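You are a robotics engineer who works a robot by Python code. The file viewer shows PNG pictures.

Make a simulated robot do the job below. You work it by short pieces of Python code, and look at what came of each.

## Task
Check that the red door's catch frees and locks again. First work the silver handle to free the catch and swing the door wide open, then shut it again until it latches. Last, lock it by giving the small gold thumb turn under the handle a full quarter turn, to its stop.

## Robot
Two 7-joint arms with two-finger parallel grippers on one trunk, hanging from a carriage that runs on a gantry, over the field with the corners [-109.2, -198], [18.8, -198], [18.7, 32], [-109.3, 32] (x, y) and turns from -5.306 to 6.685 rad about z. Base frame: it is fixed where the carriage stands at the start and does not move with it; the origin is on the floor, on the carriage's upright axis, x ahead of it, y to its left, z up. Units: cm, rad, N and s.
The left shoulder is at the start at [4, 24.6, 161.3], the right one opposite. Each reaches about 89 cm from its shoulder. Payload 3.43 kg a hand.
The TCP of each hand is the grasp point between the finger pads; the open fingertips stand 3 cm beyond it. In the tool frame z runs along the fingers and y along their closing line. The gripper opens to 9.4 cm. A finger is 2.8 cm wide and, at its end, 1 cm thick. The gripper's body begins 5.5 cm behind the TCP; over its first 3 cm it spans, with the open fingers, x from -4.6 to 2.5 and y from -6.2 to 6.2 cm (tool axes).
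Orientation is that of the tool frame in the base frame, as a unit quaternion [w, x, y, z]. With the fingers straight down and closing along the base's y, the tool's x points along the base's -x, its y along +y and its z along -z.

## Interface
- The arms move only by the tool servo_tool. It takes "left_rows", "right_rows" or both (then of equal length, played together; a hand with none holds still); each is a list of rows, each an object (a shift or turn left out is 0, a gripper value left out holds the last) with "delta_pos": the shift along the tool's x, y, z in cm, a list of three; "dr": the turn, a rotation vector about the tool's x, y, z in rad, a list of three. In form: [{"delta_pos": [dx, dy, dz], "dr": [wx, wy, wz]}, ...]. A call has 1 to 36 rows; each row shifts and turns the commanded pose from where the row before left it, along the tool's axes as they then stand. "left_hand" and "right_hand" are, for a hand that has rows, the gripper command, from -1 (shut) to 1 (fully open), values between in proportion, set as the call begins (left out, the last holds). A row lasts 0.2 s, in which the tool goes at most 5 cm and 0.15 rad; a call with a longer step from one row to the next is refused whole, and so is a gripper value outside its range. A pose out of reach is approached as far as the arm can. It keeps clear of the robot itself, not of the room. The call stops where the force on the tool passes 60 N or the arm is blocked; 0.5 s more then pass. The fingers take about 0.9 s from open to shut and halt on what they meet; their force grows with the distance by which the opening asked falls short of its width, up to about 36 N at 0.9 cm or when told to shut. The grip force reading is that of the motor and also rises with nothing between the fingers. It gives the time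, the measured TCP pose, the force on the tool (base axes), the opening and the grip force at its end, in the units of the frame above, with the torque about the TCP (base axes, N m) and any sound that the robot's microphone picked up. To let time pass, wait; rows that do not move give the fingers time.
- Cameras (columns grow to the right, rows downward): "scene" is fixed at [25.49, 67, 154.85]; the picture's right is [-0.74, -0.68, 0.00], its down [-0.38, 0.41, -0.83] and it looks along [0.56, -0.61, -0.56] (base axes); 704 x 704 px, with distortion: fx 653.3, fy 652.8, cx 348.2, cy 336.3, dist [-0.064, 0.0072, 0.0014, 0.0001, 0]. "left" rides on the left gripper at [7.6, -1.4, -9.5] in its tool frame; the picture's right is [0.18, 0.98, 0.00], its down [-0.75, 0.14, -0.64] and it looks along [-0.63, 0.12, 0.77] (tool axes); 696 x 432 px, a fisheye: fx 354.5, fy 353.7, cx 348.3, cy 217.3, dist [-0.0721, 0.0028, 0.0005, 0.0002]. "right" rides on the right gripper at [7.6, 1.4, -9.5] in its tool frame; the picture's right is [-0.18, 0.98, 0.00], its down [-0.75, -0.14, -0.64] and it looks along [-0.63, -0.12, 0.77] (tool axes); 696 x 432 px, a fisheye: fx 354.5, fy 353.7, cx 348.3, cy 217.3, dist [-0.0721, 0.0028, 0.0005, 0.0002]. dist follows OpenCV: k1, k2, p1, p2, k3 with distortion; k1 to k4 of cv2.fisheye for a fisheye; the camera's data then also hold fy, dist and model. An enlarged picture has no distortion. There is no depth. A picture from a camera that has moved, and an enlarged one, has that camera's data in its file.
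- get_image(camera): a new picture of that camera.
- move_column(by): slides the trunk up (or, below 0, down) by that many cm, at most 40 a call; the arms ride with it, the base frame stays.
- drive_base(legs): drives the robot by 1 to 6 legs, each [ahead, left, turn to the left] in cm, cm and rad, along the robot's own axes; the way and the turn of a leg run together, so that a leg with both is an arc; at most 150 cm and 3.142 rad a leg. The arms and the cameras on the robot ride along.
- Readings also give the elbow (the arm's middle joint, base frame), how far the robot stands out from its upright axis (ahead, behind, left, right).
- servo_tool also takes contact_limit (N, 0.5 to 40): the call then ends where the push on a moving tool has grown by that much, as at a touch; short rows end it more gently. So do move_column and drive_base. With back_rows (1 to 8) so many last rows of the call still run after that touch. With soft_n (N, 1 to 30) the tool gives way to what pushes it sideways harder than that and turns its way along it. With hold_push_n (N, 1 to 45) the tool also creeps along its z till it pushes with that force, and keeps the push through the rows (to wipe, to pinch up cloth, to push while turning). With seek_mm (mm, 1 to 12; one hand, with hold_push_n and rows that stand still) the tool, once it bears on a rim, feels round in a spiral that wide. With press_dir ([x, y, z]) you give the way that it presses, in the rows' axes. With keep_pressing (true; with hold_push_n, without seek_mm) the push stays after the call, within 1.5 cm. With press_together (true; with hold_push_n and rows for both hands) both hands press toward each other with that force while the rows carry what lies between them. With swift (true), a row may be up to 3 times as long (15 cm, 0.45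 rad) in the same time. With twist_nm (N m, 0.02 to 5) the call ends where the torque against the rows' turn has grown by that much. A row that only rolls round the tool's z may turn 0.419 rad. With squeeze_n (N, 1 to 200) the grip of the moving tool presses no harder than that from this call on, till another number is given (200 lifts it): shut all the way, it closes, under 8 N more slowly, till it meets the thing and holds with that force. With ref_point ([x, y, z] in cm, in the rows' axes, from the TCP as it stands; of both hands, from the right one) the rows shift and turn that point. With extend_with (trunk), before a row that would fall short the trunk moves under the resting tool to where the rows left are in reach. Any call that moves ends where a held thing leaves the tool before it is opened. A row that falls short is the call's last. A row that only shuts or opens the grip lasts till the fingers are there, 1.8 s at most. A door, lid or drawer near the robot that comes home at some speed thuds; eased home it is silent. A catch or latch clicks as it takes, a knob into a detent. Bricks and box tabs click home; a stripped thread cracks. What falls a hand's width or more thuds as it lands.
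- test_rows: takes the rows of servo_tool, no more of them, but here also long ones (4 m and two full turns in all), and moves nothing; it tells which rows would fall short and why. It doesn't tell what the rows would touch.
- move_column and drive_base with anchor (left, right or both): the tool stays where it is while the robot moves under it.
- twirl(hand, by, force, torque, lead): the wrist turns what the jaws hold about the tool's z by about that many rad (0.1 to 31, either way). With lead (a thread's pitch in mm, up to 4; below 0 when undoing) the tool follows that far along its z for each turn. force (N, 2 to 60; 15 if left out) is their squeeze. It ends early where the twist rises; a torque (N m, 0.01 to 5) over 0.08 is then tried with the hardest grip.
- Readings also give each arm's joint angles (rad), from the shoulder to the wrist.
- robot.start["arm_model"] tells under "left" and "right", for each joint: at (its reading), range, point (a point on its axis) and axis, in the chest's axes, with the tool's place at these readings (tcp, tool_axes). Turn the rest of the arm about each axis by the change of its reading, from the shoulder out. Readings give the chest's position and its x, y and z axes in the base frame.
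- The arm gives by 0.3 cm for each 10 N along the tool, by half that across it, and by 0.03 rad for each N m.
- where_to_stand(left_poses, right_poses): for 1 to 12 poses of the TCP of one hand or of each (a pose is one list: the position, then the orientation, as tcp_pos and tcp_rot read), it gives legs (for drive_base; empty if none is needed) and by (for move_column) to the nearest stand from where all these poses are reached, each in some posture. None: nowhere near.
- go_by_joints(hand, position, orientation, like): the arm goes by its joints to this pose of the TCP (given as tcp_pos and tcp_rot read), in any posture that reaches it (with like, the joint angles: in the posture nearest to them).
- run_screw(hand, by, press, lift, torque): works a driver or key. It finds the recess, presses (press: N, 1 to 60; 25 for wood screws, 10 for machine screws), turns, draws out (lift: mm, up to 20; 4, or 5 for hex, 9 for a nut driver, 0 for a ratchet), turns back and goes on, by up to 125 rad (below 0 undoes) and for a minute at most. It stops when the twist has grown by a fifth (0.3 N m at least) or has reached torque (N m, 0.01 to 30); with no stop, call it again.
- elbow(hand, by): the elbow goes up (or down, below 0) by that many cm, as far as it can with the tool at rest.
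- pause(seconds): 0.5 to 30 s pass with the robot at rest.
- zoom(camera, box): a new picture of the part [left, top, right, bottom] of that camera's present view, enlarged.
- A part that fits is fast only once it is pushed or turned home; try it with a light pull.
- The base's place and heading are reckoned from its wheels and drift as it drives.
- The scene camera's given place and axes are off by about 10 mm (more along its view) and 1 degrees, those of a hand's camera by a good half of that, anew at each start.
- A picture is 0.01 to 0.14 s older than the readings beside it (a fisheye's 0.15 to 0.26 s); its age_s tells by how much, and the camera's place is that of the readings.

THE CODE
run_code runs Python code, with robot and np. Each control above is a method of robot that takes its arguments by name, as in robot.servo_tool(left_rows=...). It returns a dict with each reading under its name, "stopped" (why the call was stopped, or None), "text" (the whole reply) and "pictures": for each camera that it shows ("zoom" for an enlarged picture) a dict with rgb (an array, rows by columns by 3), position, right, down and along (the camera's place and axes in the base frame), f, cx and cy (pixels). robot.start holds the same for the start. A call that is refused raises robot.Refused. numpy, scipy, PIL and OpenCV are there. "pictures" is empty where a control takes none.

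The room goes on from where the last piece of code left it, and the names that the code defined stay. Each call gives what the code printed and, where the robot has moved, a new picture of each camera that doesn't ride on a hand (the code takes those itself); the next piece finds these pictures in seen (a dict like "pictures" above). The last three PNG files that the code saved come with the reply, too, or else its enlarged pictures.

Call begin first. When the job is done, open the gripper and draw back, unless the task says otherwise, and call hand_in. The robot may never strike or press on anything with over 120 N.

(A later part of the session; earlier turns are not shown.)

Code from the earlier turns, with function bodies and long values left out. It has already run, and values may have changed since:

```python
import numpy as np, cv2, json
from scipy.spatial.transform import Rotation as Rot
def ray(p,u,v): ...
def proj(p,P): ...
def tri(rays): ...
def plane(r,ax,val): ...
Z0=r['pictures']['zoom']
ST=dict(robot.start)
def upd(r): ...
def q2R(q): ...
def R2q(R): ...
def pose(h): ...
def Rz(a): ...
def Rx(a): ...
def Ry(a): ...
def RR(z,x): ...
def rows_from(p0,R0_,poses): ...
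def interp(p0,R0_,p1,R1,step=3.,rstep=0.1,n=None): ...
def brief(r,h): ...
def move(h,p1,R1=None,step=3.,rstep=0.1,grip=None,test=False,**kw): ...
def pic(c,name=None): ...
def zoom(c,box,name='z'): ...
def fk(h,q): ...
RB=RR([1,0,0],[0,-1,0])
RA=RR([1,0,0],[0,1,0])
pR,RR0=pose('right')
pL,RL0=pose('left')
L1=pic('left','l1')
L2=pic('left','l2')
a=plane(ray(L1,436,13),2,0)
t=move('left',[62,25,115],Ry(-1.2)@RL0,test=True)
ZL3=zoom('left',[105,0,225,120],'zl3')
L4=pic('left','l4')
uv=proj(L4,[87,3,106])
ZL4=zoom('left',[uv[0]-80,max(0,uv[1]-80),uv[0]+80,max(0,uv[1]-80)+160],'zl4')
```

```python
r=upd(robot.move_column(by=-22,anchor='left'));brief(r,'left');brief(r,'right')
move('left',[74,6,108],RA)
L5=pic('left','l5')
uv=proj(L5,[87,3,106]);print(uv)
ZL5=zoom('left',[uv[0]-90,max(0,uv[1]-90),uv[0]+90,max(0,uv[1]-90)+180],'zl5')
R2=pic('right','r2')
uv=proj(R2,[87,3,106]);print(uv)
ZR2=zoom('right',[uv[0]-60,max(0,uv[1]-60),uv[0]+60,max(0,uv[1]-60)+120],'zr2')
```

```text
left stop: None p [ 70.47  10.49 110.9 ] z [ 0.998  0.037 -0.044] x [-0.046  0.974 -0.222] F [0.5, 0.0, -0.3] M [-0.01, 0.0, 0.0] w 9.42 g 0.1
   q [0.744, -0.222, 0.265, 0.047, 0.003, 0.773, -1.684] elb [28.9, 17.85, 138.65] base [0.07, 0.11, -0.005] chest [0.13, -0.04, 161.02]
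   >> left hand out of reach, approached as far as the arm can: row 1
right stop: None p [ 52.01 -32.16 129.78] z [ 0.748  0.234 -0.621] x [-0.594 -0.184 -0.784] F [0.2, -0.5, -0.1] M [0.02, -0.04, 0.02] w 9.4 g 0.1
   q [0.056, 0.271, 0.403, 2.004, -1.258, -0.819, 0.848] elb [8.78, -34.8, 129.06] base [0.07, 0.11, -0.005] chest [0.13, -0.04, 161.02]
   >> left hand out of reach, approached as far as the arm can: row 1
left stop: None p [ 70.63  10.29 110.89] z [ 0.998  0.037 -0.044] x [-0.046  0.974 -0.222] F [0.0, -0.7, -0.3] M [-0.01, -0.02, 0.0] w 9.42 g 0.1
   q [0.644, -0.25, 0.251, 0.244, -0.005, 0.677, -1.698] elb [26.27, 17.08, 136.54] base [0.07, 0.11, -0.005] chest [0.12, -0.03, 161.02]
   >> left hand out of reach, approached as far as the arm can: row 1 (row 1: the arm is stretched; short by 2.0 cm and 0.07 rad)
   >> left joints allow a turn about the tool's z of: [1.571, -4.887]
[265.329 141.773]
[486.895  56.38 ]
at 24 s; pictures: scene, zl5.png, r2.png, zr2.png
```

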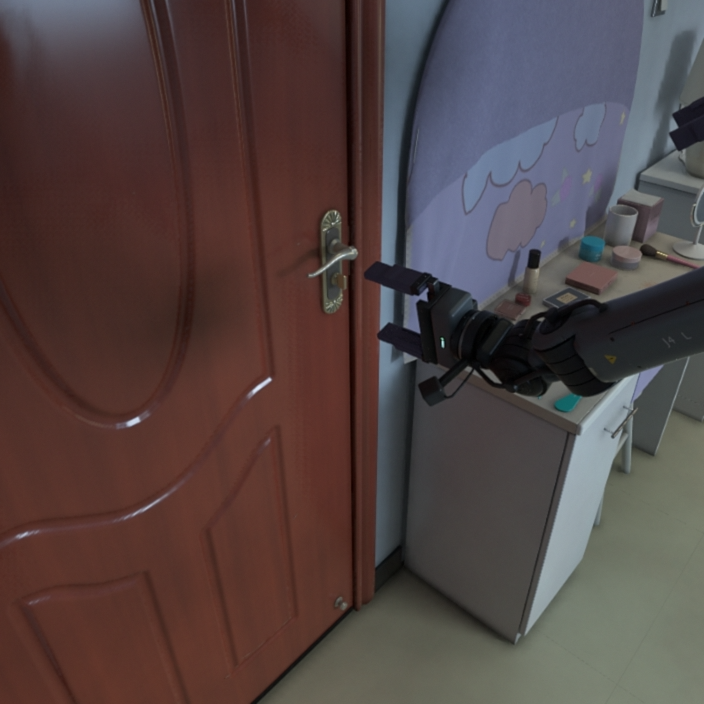

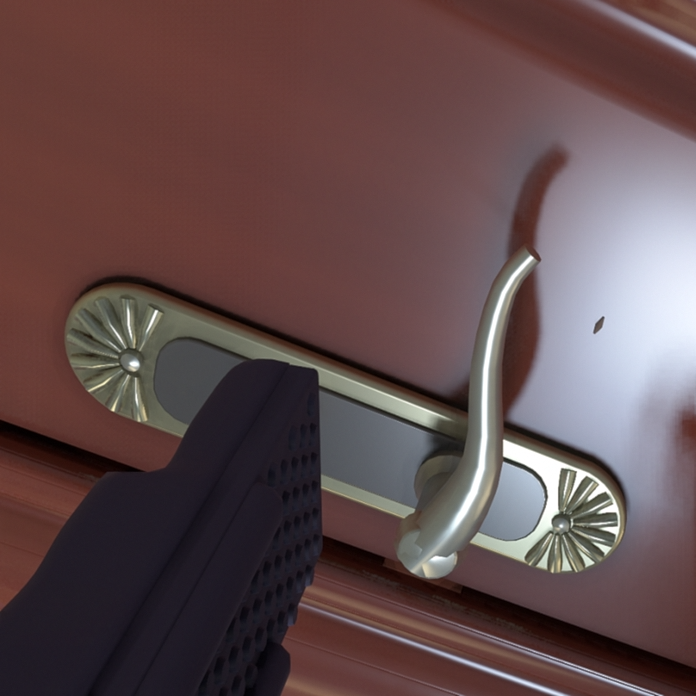

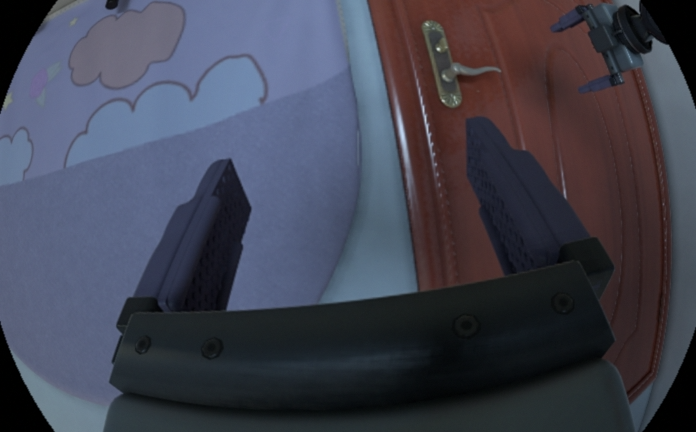

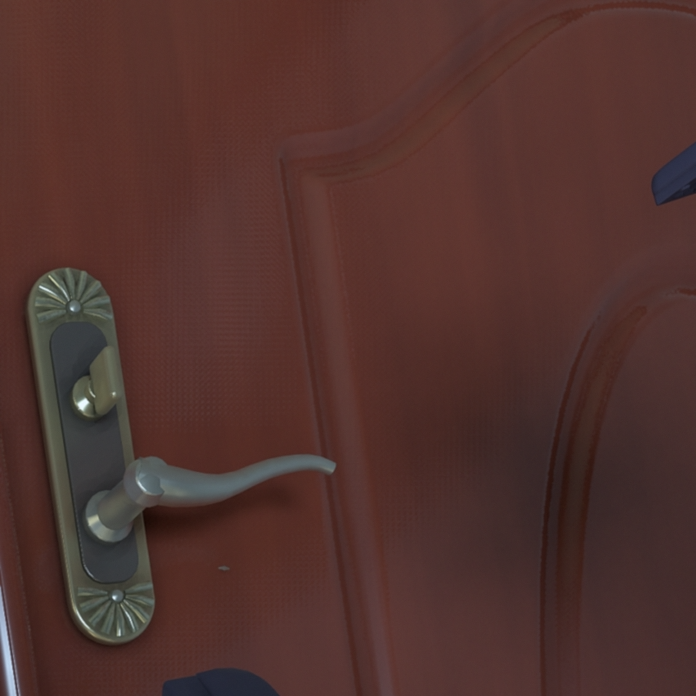

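```python
move('left',[66,12,122],RA)
r=upd(robot.move_column(by=-22));brief(r,'left');brief(r,'right')
move('left',[75,5,107],RA)
L5=pic('left','l5')
uv=proj(L5,[88,2,106]);print(uv)
ZL5=zoom('left',[uv[0]-100,max(0,uv[1]-100),uv[0]+100,max(0,uv[1]-100)+200],'zl5')
R2=pic('right','r2')
```

```text
left stop: None p [ 66.11  11.85 122.01] z [ 1.    -0.001 -0.001] x [0.001 1.    0.007] F [0.4, 0.0, 1.0] M [0.02, -0.03, -0.01] w 9.42 g 0.1
   q [0.192, -0.042, -0.38, 1.279, 0.38, 0.077, -1.513] elb [13.2, 21.92, 128.54] base [0.07, 0.11, -0.005] chest [0.14, -0.04, 161.07]
   >> left joints allow a turn about the tool's z of: [2.967, -0.698]
left stop: None p [ 65.94  11.95 100.05] z [1.    0.001 0.001] x [-0.001  1.     0.005] F [-0.3, 0.1, -0.4] M [0.0, 0.0, -0.01] w 9.42 g 0.1
   q [0.195, -0.035, -0.393, 1.278, 0.393, 0.075, -1.501] elb [13.45, 22.23, 106.64] base [0.07, 0.11, -0.005] chest [-0.03, 0.07, 139.04]
right stop: None p [ 51.94 -32.21 107.72] z [ 0.748  0.234 -0.621] x [-0.594 -0.184 -0.784] F [0.1, -0.2, 0.4] M [0.01, 0.01, 0.02] w 9.4 g 0.1
   q [0.052, 0.276, 0.398, 2.004, -1.251, -0.815, 0.85] elb [8.63, -35.15, 106.76] base [0.07, 0.11, -0.005] chest [-0.03, 0.07, 139.04]
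left stop: None p [ 75.13   4.87 106.84] z [ 1.     0.002 -0.002] x [-0.002  1.     0.   ] F [-0.1, -0.7, 0.3] M [-0.01, 0.04, -0.01] w 9.42 g 0.0
   q [0.515, -0.206, -0.384, 0.969, 0.433, 0.035, -1.532] elb [22.43, 16.58, 112.05] base [0.07, 0.11, -0.005] chest [-0.04, 0.07, 139.03]
   >> left joints allow a turn about the tool's z of: [3.84, -0.175]
[328.954 126.358]
at 31 s; pictures: scene, l5.png, zl5.png, r2.png
```

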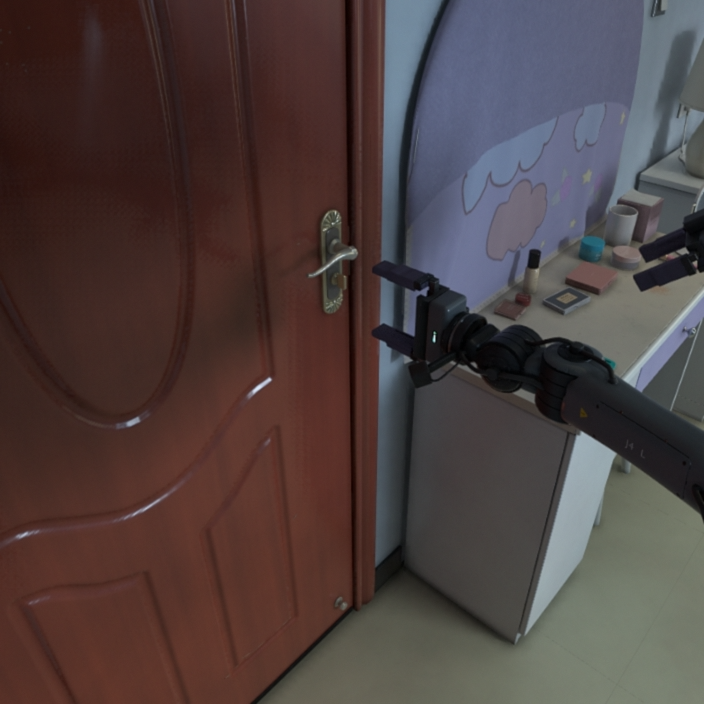

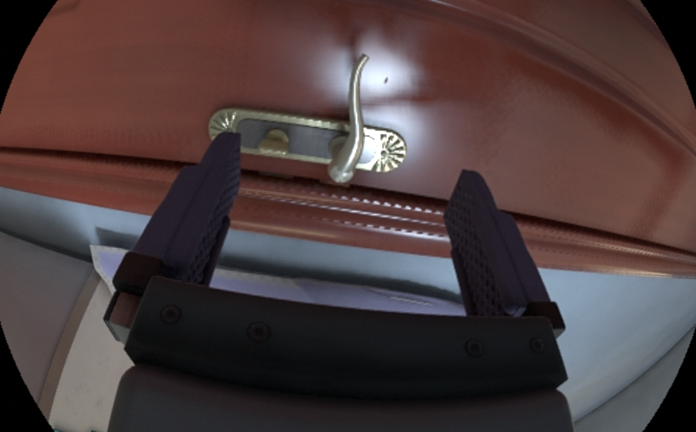

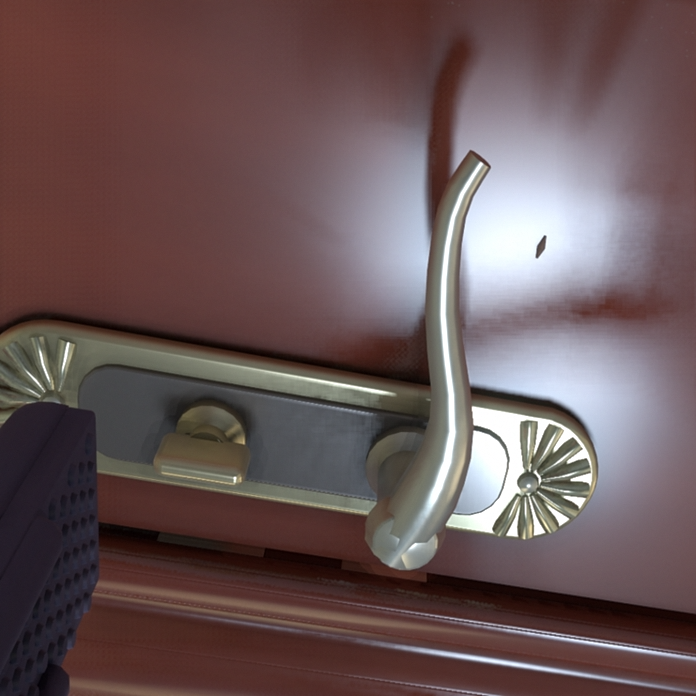

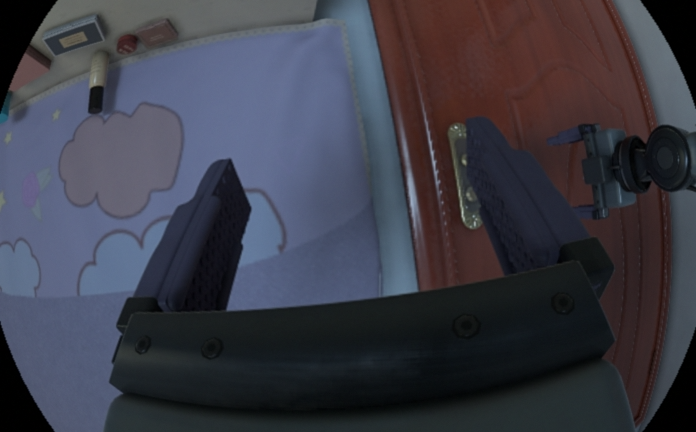

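```python
obs={'tip':[(ZL3,582,481),(ZL4,549,228),(ZL5,481,158),(ZR2,334,467),(Z0,162,503)],
'topboss':[(ZL3,377,552),(ZL4,580,538),(ZL5,528,482),(ZR2,117,596),(Z0,309,201)],
'botboss':[(ZL3,360,135),(ZL4,88,347),(ZR2,74,307)],
'chip':[(ZL3,556,553),(ZL4,624,310),(ZL5,541,246),(ZR2,224,568),(Z0,108,317)],
'hub':[(ZL3,284,425),(ZL4,420,572),(ZL5,399,547),(ZR2,149,480),(Z0,436,362)],
'turn':[(ZL3,320,253),(ZL5,199,474),(ZR2,112,374),(Z0,382,545)]}
for k,o in obs.items():
    lo=[x for x in o if x[0] is ZL3 or x[0] is ZL4 or x[0] is ZL5]
    print(k,'left only',tri([ray(*x) for x in lo]),' +right',tri([ray(*x) for x in o if x[0] is not Z0]),' all',tri([ray(*x) for x in o]))
move('left',[76,-3,107],Rz(0.35)@RA,test=True)
```

```text
tip left only (array([ 93.504,   6.176, 107.91 ]), [0.37, 0.49, 0.14])  +right (array([ 89.644,   7.409, 107.85 ]), [0.76, 0.39, 0.33, 0.2])  all (array([ 88.981,   7.517, 107.694]), [0.99, 0.31, 0.24, 0.44, 0.89])
topboss left only (array([ 97.034,  -4.14 , 112.11 ]), [0.54, 0.44, 0.11])  +right (array([ 93.843,  -2.329, 111.704]), [0.7, 0.37, 0.31, 0.16])  all (array([ 93.171,  -2.163, 111.512]), [0.96, 0.22, 0.18, 0.49, 0.91])
botboss left only (array([ 49.923,  23.635, 111.633]), [0.33, 0.33])  +right (array([93.991, -2.324, 97.262]), [0.73, 0.49, 0.37])  all (array([93.991, -2.324, 97.262]), [0.73, 0.49, 0.37])
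chip left only (array([ 99.022,   2.848, 110.795]), [0.38, 0.46, 0.12])  +right (array([ 94.72 ,   4.409, 110.437]), [0.74, 0.37, 0.35, 0.16])  all (array([ 93.993,   4.534, 110.241]), [1.0, 0.25, 0.23, 0.48, 0.9])
hub left only (array([ 92.947,  -4.909, 107.845]), [0.53, 0.4, 0.13])  +right (array([ 89.401,  -2.553, 107.836]), [0.65, 0.31, 0.35, 0.07])  all (array([ 88.853,  -2.444, 107.747]), [0.89, 0.07, 0.24, 0.39, 0.83])
turn left only (array([101.066,  -8.023, 100.283]), [0.37, 0.37])  +right (array([ 91.534,  -2.308, 101.896]), [0.61, 0.43, 0.25])  all (array([ 90.724,  -2.19 , 101.785]), [1.01, 0.13, 0.53, 1.12])
left hand would fall short: row 4 (row 4: joint 2 at its end (1 is at the shoulder); short by 1.1 cm and 0.052 rad; the last pose is in reach with the trunk moved by -5.0 cm; with extend_with the robot looks for a place from which the rows are in reach)
at 31 s; pictures: scene
```

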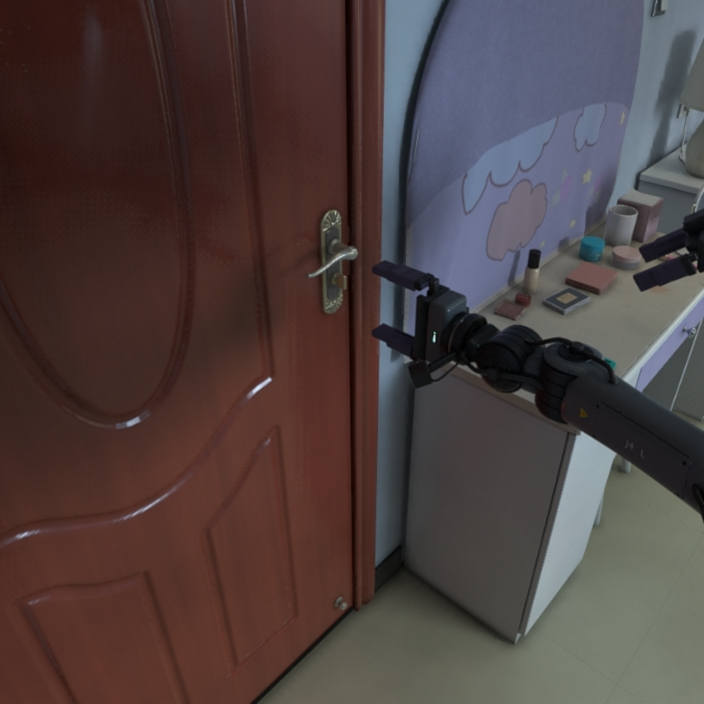

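```python
move('left',[62,14,107],RA)
pR,Rr=pose('right')
tR=Rz(0.45)@Ry(-0.85)@RR0
t=move('right',[48,-18,119],tR,test=True)
if 'every row' in t['text']: move('right',[48,-18,119],tR)
r=upd(robot.drive_base(legs=[[12,-12,0]]));brief(r,'left');brief(r,'right')
r=upd(robot.elbow(hand='left',by=3));brief(r,'left')
L6=pic('left','l6');R3=pic('right','r3')
```

```text
left stop: None p [ 61.82  13.98 107.17] z [ 1.    -0.001 -0.003] x [ 0.001  1.    -0.001] F [-0.7, 0.1, -0.2] M [0.01, -0.01, 0.0] w 9.42 g 0.0
   q [0.058, 0.047, -0.394, 1.669, 0.393, -0.15, -1.562] elb [8.61, 25.22, 105.26] base [0.07, 0.11, -0.005] chest [-0.02, 0.06, 139.03]
   >> left joints allow a turn about the tool's z of: [2.618, -1.047]
every row is in reach
right stop: None p [ 48.04 -18.   118.94] z [ 0.677  0.322 -0.662] x [-0.595 -0.291 -0.749] F [-0.2, 0.3, -0.8] M [0.02, -0.01, 0.02] w 9.4 g 0.0
   q [0.616, 0.845, -0.443, 2.328, -1.389, -0.705, 1.946] elb [19.9, -49.17, 121.58] base [0.07, 0.11, -0.005] chest [-0.04, 0.07, 139.06]
   >> right joints allow a turn about the tool's z of: [1.047, -4.887]
left stop: None p [ 73.94   2.04 107.16] z [ 1.    -0.002 -0.002] x [ 0.002  1.    -0.   ] F [0.0, -0.4, -0.4] M [-0.01, -0.01, -0.01] w 9.42 g 0.0
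   q [0.058, 0.045, -0.394, 1.665, 0.394, -0.147, -1.562] elb [20.57, 12.83, 105.53] base [12.0, -12.23, 0.001] chest [12.03, -11.96, 139.13]
right stop: None p [ 60.02 -30.03 118.9 ] z [ 0.677  0.324 -0.661] x [-0.594 -0.29  -0.751] F [0.1, 0.1, 0.7] M [0.01, 0.01, -0.01] w 9.4 g 0.0
   q [0.616, 0.843, -0.442, 2.328, -1.389, -0.703, 1.944] elb [31.8, -61.1, 121.43] base [12.0, -12.23, 0.001] chest [12.03, -11.96, 139.13]
left stop: None p [ 73.98   2.09 107.17] z [ 1.    -0.002 -0.002] x [ 0.002  1.    -0.   ] F [0.5, 0.6, 0.9] M [0.02, -0.01, -0.01] w 9.42 g 0.1
   q [0.253, 0.335, -0.806, 1.634, 0.731, -0.286, -1.269] elb [26.2, 21.62, 107.88] base [12.03, -12.27, 0.001] chest [12.04, -11.97, 139.15]
at 37 s; pictures: scene, l6.png, r3.png
```

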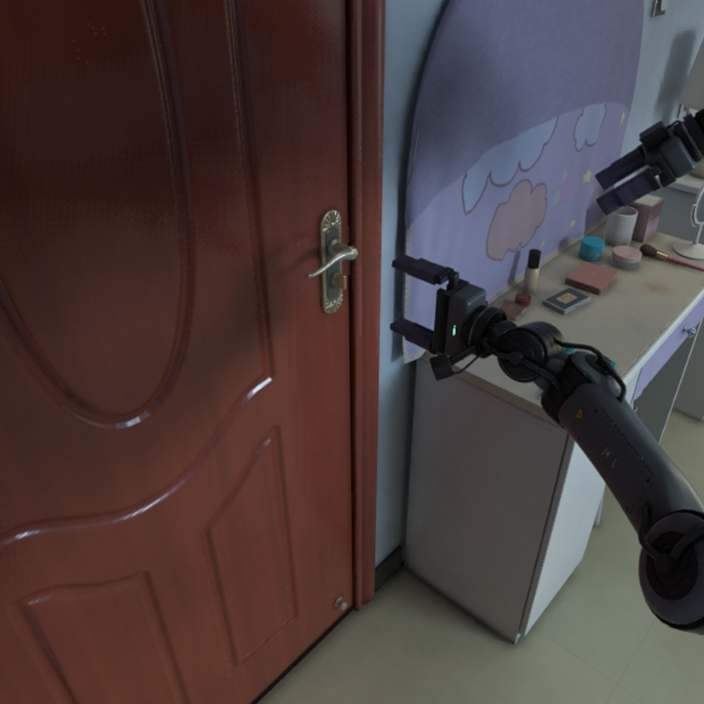

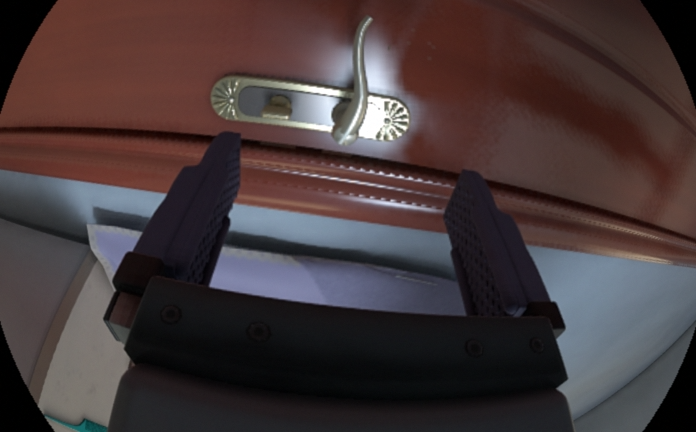

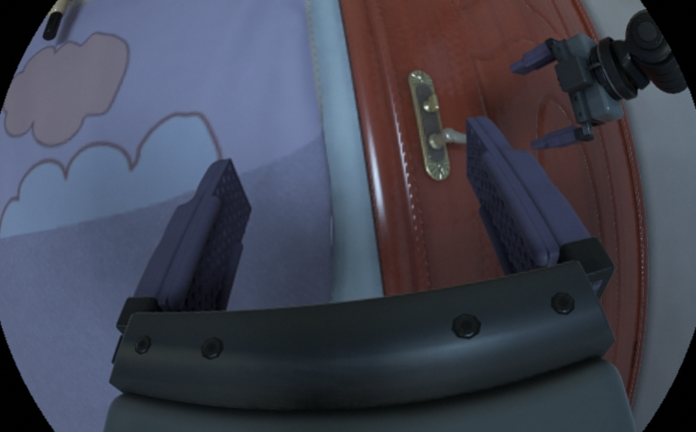

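```python
upd(robot.servo_tool(right_rows=[{}],right_hand=-0.9))
def zat(c,P,half,name):
    p=robot.get_image(camera=c)['pictures'][c]
    uv=proj(p,P);H,W=p['rgb'].shape[:2]
    l=int(np.clip(uv[0]-half,0,W-2*half));t=int(np.clip(uv[1]-half,0,H-2*half))
    z=zoom(c,[l,t,l+2*half,t+2*half],name)
    if c!='scene': z['tp'],z['tR']=pose(c)
    return z
move('left',[80,4,106],RA)
VA=zat('left',[92,0,105],130,'va')
move('left',[78,-1,109],Rx(-np.pi/2)@RA)
VB=zat('left',[92,1,105],130,'vb')
t=move('left',[78,-4,106],RB,test=True)
if 'every' in t['text']:
    move('left',[78,-4,106],RB)
    VC=zat('left',[92,0,105],130,'vc')
```

```text
left stop: None p [ 79.95   3.97 105.96] z [ 1.    -0.    -0.002] x [-0.     1.    -0.002] F [-0.2, -0.2, -0.2] M [0.01, 0.01, 0.05] w 9.42 g 0.1
   q [0.368, 0.298, -0.754, 1.414, 0.613, -0.225, -1.155] elb [30.02, 20.42, 109.0] base [12.03, -12.27, 0.001] chest [11.99, -12.01, 139.16]
   >> left joints allow a turn about the tool's z of: [2.967, -2.443]
left stop: None p [ 78.09  -0.78 108.91] z [1.    0.    0.003] x [ 0.003  0.    -1.   ] F [-0.3, -0.6, -0.5] M [0.0, 0.0, 0.01] w 9.42 g 0.0
   q [0.182, -0.051, -0.386, 1.539, 0.396, -0.15, -0.04] elb [25.31, 9.73, 106.55] base [12.03, -12.27, 0.001] chest [12.02, -12.0, 139.2]
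   >> left joints allow a turn about the tool's z of: [4.538, -0.524]
every row is in reach
left stop: None p [ 78.04  -4.32 106.07] z [ 1.     0.004 -0.002] x [ 0.004 -1.    -0.002] F [0.3, -0.5, 0.3] M [-0.02, 0.01, 0.02] w 9.42 g 0.1
   q [0.166, -0.18, -0.326, 1.426, 0.358, -0.03, 1.436] elb [24.37, 5.38, 107.07] base [12.03, -12.27, 0.001] chest [12.03, -12.01, 139.21]
   >> left joints allow a turn about the tool's z of: [6.283, 0.0]
at 47 s; pictures: scene, va.png, vb.png, vc.png
```

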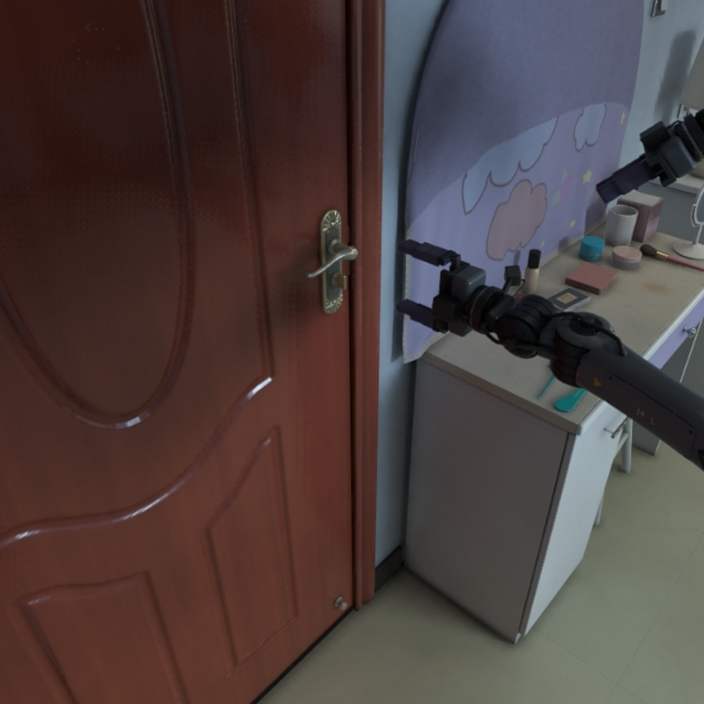

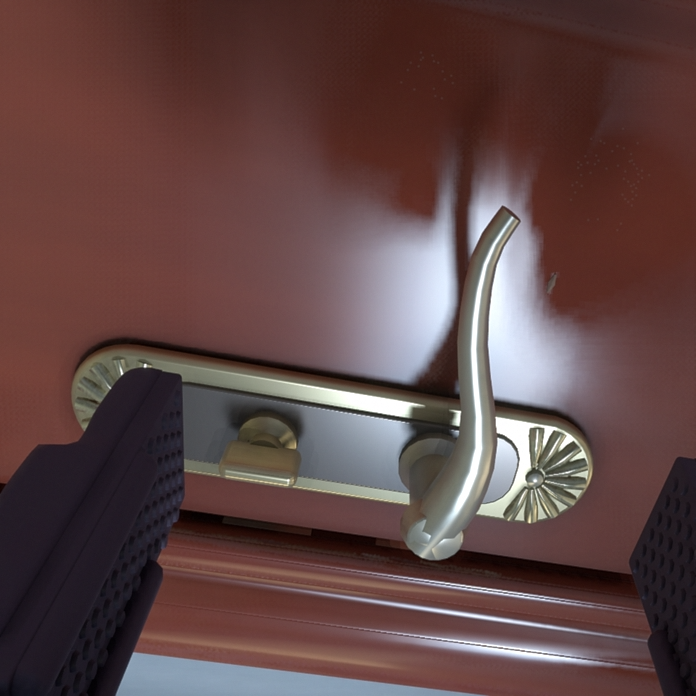

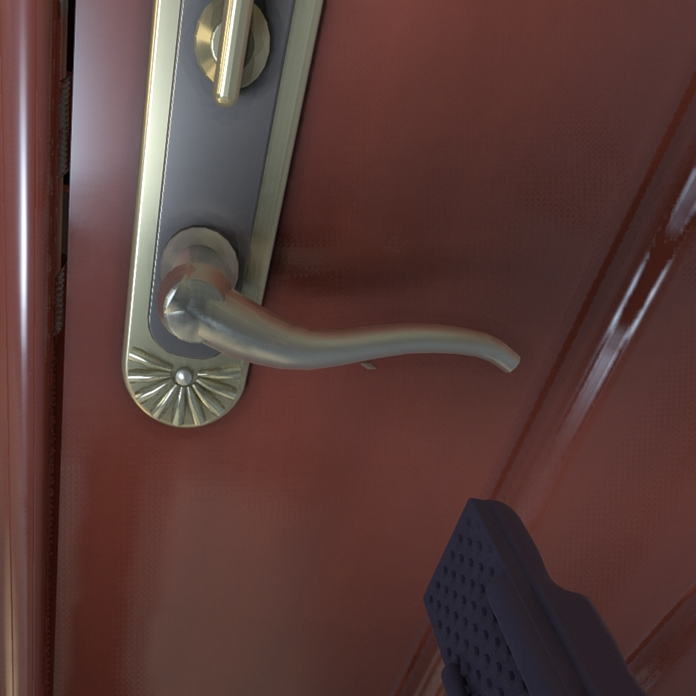

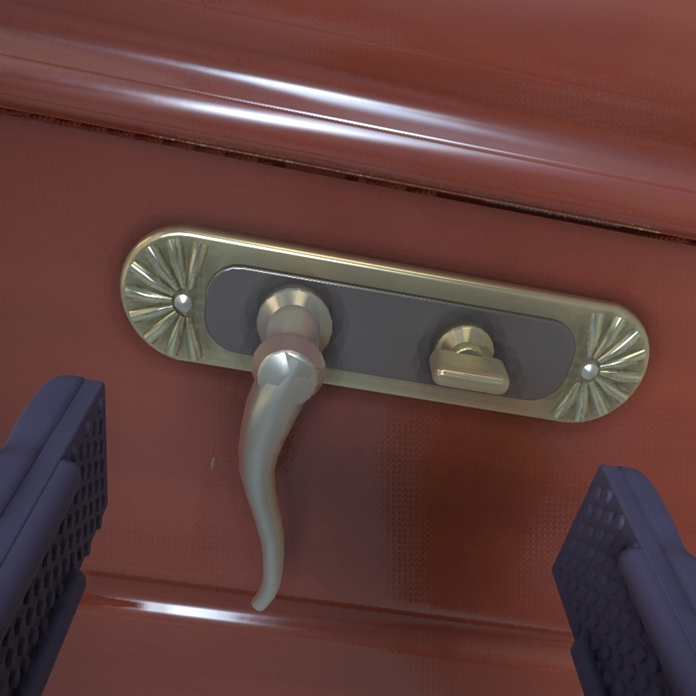

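```python
from scipy.optimize import least_squares
def corr(p,c):
    # c: translation(3) and rotation(3) in camera axes
    M=np.stack([p['right'],p['down'],p['along']],1)
    U,_,Vt=np.linalg.svd(M);M=U@Vt
    M2=M@Rot.from_rotvec(c[3:6]).as_matrix()
    q=dict(p);q['position']=p['position']+M@c[:3];q['right'],q['down'],q['along']=M2.T
    return q
V={'A':VA,'B':VB,'C':VC,'3':ZL3,'4':ZL4,'5':ZL5}
O={'tip':{'A':(511,214),'B':(514,364),'C':(258,606),'3':(582,481),'4':(549,228),'5':(481,158)},
'topboss':{'A':(535,478),'B':(183,377),'C':(182,302),'3':(377,552),'4':(580,538),'5':(528,482)},
'botboss':{'C':(590,370),'3':(360,135),'4':(88,347)},
'chip':{'A':(552,283),'B':(368,366),'C':(213,463),'3':(556,553),'4':(624,310),'5':(541,246)},
'hub':{'A':(430,546),'B':(172,311),'C':(286,368),'4':(419,575),'5':(399,552)},
'turn':{'A':(257,477),'C':(470,379),'3':(320,253),'5':(199,475)},
'turntop':{'A':(292,483),'B':(224,100),'C':(436,373),'5':(238,481),'3':(323,291)},
'turnbot':{'A':(222,470),'C':(505,385),'5':(160,468),'3':(317,217)},
'rose':{'A':(430,464),'B':(200,263),'C':(295,322),'5':(404,465)},
'trose':{'A':(268,437),'B':(232,43),'C':(466,350),'5':(212,428)}}
names=list(O)
def res(x):
    c=x[:6];off=x[6:9];out=list(c[:3]/0.6)+list(c[3:]/0.01)+list(off/0.25)
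    for i,n in enumerate(names):
        P=x[9+3*i:12+3*i]
        for v,uv in O[n].items():
            p=corr(V[v],c)
            if v in '345':p['position']=p['position']+off
            o,d=ray(p,*uv);w=P-o;e=w/np.linalg.norm(w)-d
            out+=list(e/(0.003 if n in('tip','topboss','botboss','chip') else 0.006))
    return np.array(out)
x0=np.r_[np.zeros(9),np.tile([92,0,106.],len(names))]
s=least_squares(res,x0);CL=s.x[:6]
print('cam',CL,'off',s.x[6:9],'cost',s.cost)
cov=np.linalg.inv(s.jac.T@s.jac);sd=np.sqrt(np.diag(cov))
PT={n:s.x[9+3*i:12+3*i] for i,n in enumerate(names)}
for i,n in enumerate(names):print(n,PT[n],sd[9+3*i:12+3*i])
VBc=corr(VB,CL);VCc=corr(VC,CL);VAc=corr(VA,CL)
xl=PT['tip'][0]
for uv in [(215,320),(250,335),(290,348),(330,351),(380,343),(430,338),(470,343),(500,355)]:
    print('B lever',plane(ray(VBc,*uv),0,xl))
for uv in [(275,400),(260,440),(258,475),(268,520),(273,560),(268,590)]:
    print('C lever',plane(ray(VCc,*uv),0,xl))
for uv in [(455,510),(477,460),(478,410),(473,350),(480,280),(495,235)]:
    print('A lever',plane(ray(VAc,*uv),0,xl))
xd=PT['chip'][0]
print('door edge',plane(ray(VBc,70,150),0,xd),plane(ray(VBc,58,600),0,xd),plane(ray(VAc,600,568),0,xd),plane(ray(VAc,200,512),0,xd))
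```

```text
cam [-0.25  -0.675 -0.222  0.006  0.007 -0.004] off [-0.165 -0.138 -0.058] cost 20.457454181926614
tip [ 90.34    7.563 107.327] [0.388 0.061 0.057]
topboss [ 94.473  -2.24  111.358] [0.38  0.054 0.054]
botboss [94.596 -2.539 96.607] [0.394 0.098 0.104]
chip [ 95.355   4.594 109.975] [0.382 0.055 0.053]
hub [ 89.986  -2.756 107.489] [0.411 0.086 0.075]
turn [ 92.056  -2.471 101.412] [0.42  0.119 0.102]
turntop [ 91.993  -2.413 102.61 ] [0.418 0.096 0.084]
turnbot [ 92.089  -2.471 100.242] [0.421 0.122 0.108]
rose [ 94.445  -2.298 107.39 ] [0.43  0.097 0.091]
trose [ 94.573  -2.357 101.386] [0.433 0.106 0.096]
B lever [ 90.34   -1.628 107.832]
B lever [ 90.34   -0.52  108.067]
B lever [ 90.34    0.752 108.221]
B lever [ 90.34    1.968 108.08 ]
B lever [ 90.34    3.381 107.561]
B lever [ 90.34    4.809 107.133]
B lever [ 90.34    6.052 107.047]
B lever [ 90.34    7.101 107.218]
C lever [ 90.34   -1.393 107.735]
C lever [ 90.34    0.111 108.028]
C lever [ 90.34    1.455 107.937]
C lever [ 90.34    3.248 107.374]
C lever [ 90.34    5.016 106.967]
C lever [ 90.34    6.51  106.965]
A lever [ 90.34   -1.4   107.905]
A lever [ 90.34    0.565 108.154]
A lever [ 90.34    2.227 107.777]
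A lever [ 90.34    3.992 107.201]
A lever [ 90.34   5.89 106.93]
A lever [ 90.34    7.047 107.031]
door edge [ 95.355  -6.817 105.158] [ 95.355  -6.397 123.941] [ 95.355  -6.666 115.676] [95.355 -6.949 98.738]
at 47 s; pictures: none, as the robot has not moved
```

```python
move('left',[78,0,107],Rx(-np.pi/2)@RA)
move('left',[80,4.8,107.2],RA,grip=0.0)
if ST['left_elbow'][1]<17:
    r=upd(robot.elbow(hand='left',by=2.5));brief(r,'left')
move('left',[86,4.8,107.2],RA,step=1.5)
move('left',[90.0,4.8,107.2],RA,step=0.5,contact_limit=6)
L7=pic('left','l7')
ZR=zat('right',[90,2,106],50,'zr')
ZS=zoom('scene',[280,200,420,340],'zs')
```

```text
left stop: None p [ 77.93   0.05 106.99] z [ 1.    -0.003  0.   ] x [ 0.  0. -1.] F [0.2, 0.4, 0.0] M [-0.01, -0.01, -0.01] w 9.42 g 0.0
   q [0.307, 0.202, -0.716, 1.48, 0.635, -0.229, 0.267] elb [28.48, 17.53, 108.1] base [12.03, -12.27, 0.001] chest [12.04, -12.0, 139.21]
   >> left joints allow a turn about the tool's z of: [4.538, -1.92]
left stop: None p [ 79.93   4.91 107.23] z [1.    0.002 0.006] x [-0.002  1.     0.004] F [-0.6, -0.9, 0.1] M [0.01, 0.05, -0.03] w 4.69 g 0.1
   q [0.548, 0.459, -1.087, 1.421, 0.778, -0.377, -0.932] elb [33.5, 25.06, 113.07] base [12.03, -12.27, 0.001] chest [12.03, -12.01, 139.22]
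   >> left joints allow a turn about the tool's z of: [2.967, -3.84]
left stop: None p [ 86.01   4.72 107.11] z [1.    0.002 0.002] x [-0.002  1.    -0.004] F [-0.2, -0.5, 0.5] M [0.04, -0.01, 0.01] w 4.69 g 0.1
   q [0.653, 0.347, -1.044, 1.164, 0.656, -0.302, -0.841] elb [37.26, 21.65, 114.02] base [12.03, -12.27, 0.001] chest [12.04, -12.01, 139.22]
   >> left joints allow a turn about the tool's z of: [3.491, -3.316]
left stop: None p [ 89.99   4.89 107.32] z [ 1.    -0.006 -0.004] x [ 0.006  1.    -0.002] F [0.1, -0.2, 0.5] M [-0.03, 0.01, -0.01] w 4.69 g 0.1
   q [0.738, 0.265, -1.019, 0.958, 0.578, -0.223, -0.787] elb [39.7, 19.02, 115.57] base [12.03, -12.27, 0.001] chest [12.03, -12.0, 139.22]
   >> left joints allow a turn about the tool's z of: [3.665, -3.491]
at 57 s; pictures: scene, l7.png, zr.png, zs.png
```

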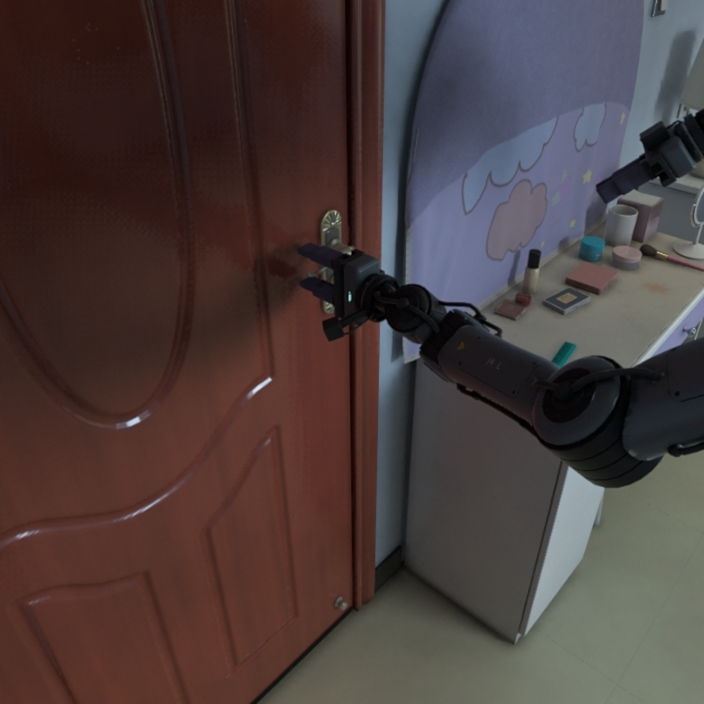

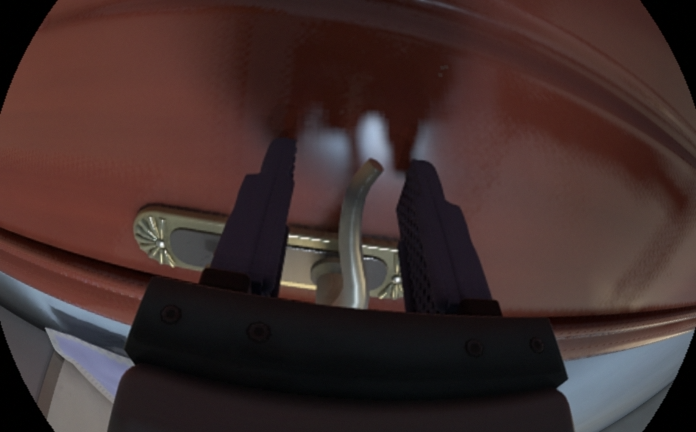

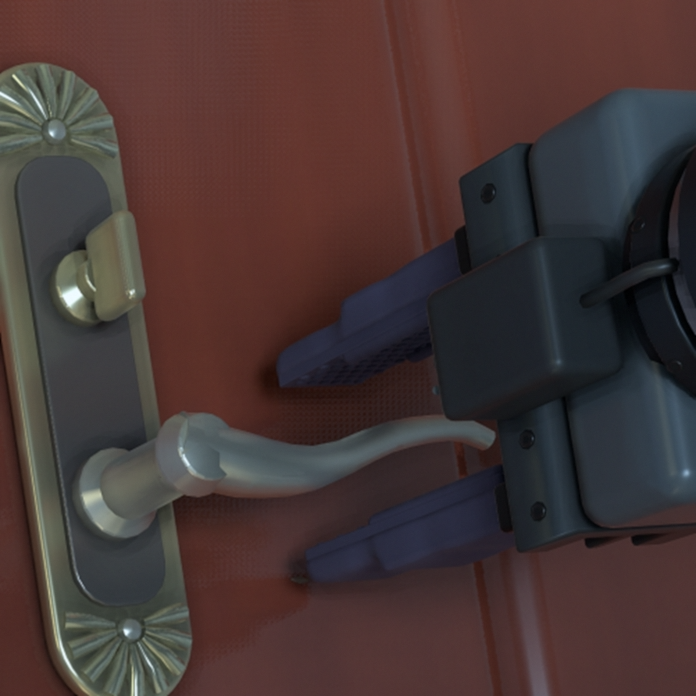

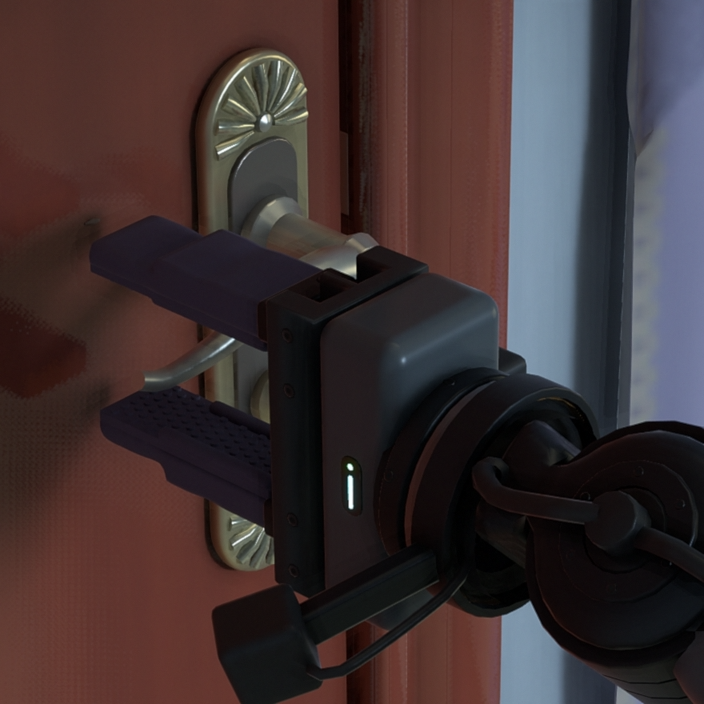

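```python
L7c=corr(L7,CL)
print(tri([ray(L7c,375,164),ray(VAc,511,214),ray(VBc,514,364),ray(VCc,258,606)]))
print(tri([ray(L7c,161,243),ray(VCc,590,370)]))
print(proj(L7c,PT['tip']),proj(L7c,PT['botboss']))
r=upd(robot.servo_tool(left_rows=[{}]*6,left_hand=-1));brief(r,'left')
L8=pic('left','l8')
```

```text
(array([ 90.466,   7.616, 107.322]), [0.04, 0.04, 0.13, 0.11])
(array([94.769, -2.486, 96.553]), [0.05, 0.05])
[374.971 168.77 ] [160.172 245.722]
left stop: None p [ 90.14   4.95 107.55] z [ 1.    -0.004 -0.002] x [ 0.004  1.    -0.026] F [-1.8, 1.3, 3.4] M [-0.73, 0.05, 0.01] w 1.48 g 35.7
   q [0.735, 0.265, -1.009, 0.967, 0.576, -0.223, -0.771] elb [39.66, 18.91, 115.27] base [12.03, -12.27, 0.001] chest [12.04, -12.0, 139.22]
   >> left joints allow a turn about the tool's z of: [3.665, -3.491]
at 59 s; pictures: scene, l8.png
```

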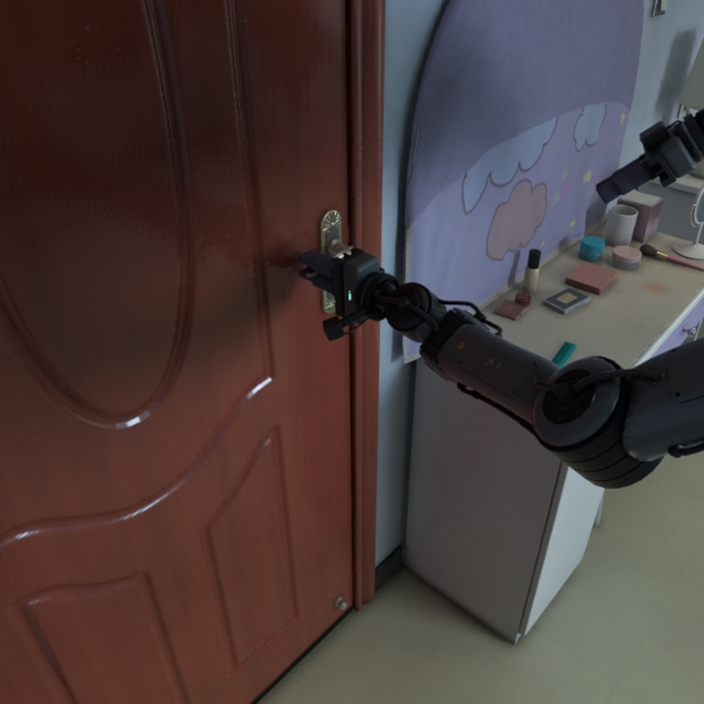

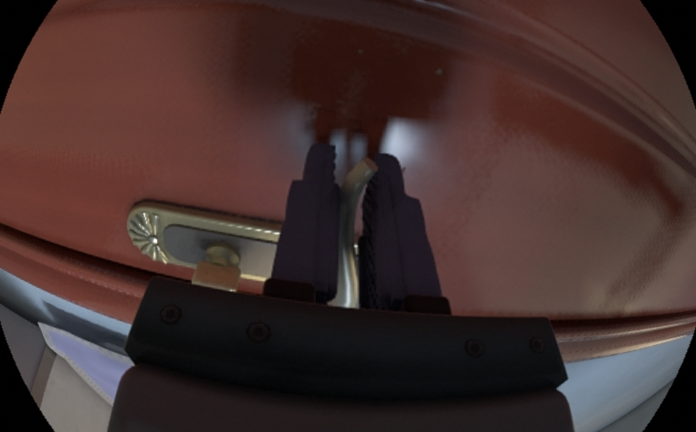

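```python
def srv(h,rows,**kw):
    r=upd(robot.servo_tool(**{h+'_rows':rows},**kw));return r
def short(r,h='left'):
    p,R=pose(h)
    ex=[l for l in r['text'].split('\n') if not l.startswith(('clock','left_','right_','trunk travel','robot x','stands out','chest','left joints allow','right joints allow'))]
    print(r['stopped'],'p',p,'yaw %.1f roll %.1f'%(np.degrees(np.arctan2(R[1,2],R[0,2])),np.degrees(np.arcsin(R[2,0]))),'F',ST[h+'_force'],'M',ST[h+'_moment'],'w',ST[h+'_grip_width'],ex if ex else '')
for i in range(3):
    r=srv('left',[{'dr':[0,0,-0.04]},{},{}]);short(r)
```

```text
None p [ 90.14   4.96 107.54] yaw -0.3 roll -3.4 F [-1.5, 0.5, 3.3] M [-0.57, 0.07, 0.05] w 1.42 
None p [ 90.14   4.96 107.52] yaw -0.2 roll -4.6 F [-1.7, 0.4, 4.7] M [-0.01, 0.09, 0.01] w 1.38 
None p [ 89.95   4.79 107.46] yaw -0.5 roll -6.7 F [-1.6, -0.4, 3.4] M [0.1, 0.01, -0.02] w 1.41
at 62 s; pictures: scene
```

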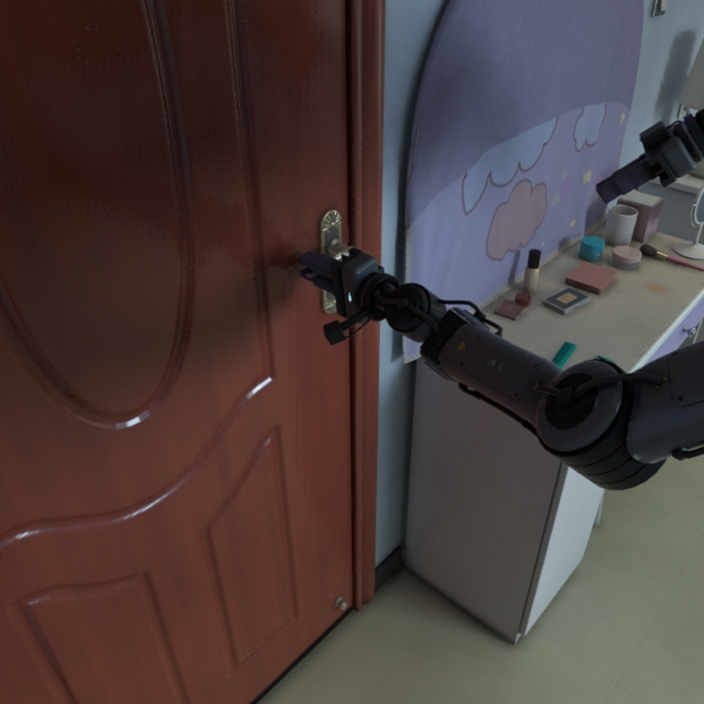

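```python
C=np.array([90.0,-2.4,107.4]);H=np.array([94.5,80.0,0])
G0=np.array([90.05,4.87,107.35]);GR0=Rx(np.radians(-6.9))@RA
def gp(a,th=0):
    Ra=Rx(-np.radians(a));p=C+Ra@(G0-C);R=Ra@GR0
    Rd=Rz(-np.radians(th));return H+Rd@(p-H),Rd@R
cur=[0,0]
def go(a,th,n,hold=2,**kw):
    global cur
    ps=[gp(cur[0]+(a-cur[0])*i/n,cur[1]+(th-cur[1])*i/n) for i in range(1,n+1)]
    rows=rows_from(*gp(*cur),ps)+[{}]*hold
    r=srv('left',rows,**kw);cur=[a,th]
    p,R=pose('left');F=np.array(ST['left_force']);M=np.array(ST['left_moment'])
    Rd=Rz(-np.radians(th));Cw=H+Rd@(C-H)
    tq=(M+np.cross((p-Cw)/100,F))@Rd[:,0]
    print('a',a,'th',th,'spindle tq %.2f'%tq,'Fdoor',Rd.T@F,'err',Rd.T@(p-gp(a,th)[0]),end=' ');short(r)
    return r,tq
for a in range(5,31,5):
    r,tq=go(a,0,2)
    if r['stopped'] or tq>2.2 or np.linalg.norm(ST['left_force'])>28:break
ZR=zat('right',[90,0,106],50,'zr')
L9=pic('left','l9')
```

```text
a 5 th 0 spindle tq 0.34 Fdoor [-3.3  0.7  4.9] err [0.06  0.052 0.093] None p [ 90.11   4.89 106.81] yaw -0.1 roll -11.9 F [-3.3, 0.7, 4.9] M [-0.02, 0.04, -0.09] w 1.41 
a 10 th 0 spindle tq 0.33 Fdoor [-1.5  0.2  4.5] err [ 0.04  -0.031  0.212] None p [ 90.09   4.72 106.3 ] yaw -0.4 roll -16.9 F [-1.5, 0.2, 4.5] M [0.01, 0.08, -0.04] w 1.41 
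a 15 th 0 spindle tq 0.40 Fdoor [-3.8  1.2  6.4] err [-0.05   0.031  0.31 ] None p [ 90.     4.64 105.78] yaw -0.3 roll -22.0 F [-3.8, 1.2, 6.4] M [-0.07, 0.04, -0.04] w 1.41 
a 20 th 0 spindle tq 0.60 Fdoor [-2.1  1.8  8.9] err [-0.07   0.056  0.273] None p [ 89.98   4.47 105.14] yaw -0.4 roll -27.0 F [-2.1, 1.8, 8.9] M [-0.05, 0.02, 0.02] w 1.41 
a 25 th 0 spindle tq 0.69 Fdoor [-4.   2.   9.8] err [0.04  0.172 0.368] None p [ 90.09   4.34 104.65] yaw -0.5 roll -31.8 F [-4.0, 2.0, 9.8] M [-0.03, -0.06, -0.04] w 1.41 
a 30 th 0 spindle tq 0.71 Fdoor [-4.4  1.8 10.5] err [0.05  0.099 0.498] None p [ 90.1    3.97 104.22] yaw -0.1 roll -37.1 F [-4.4, 1.8, 10.5] M [-0.02, 0.0, -0.04] w 1.37
at 67 s; pictures: scene, zr.png, l9.png
```

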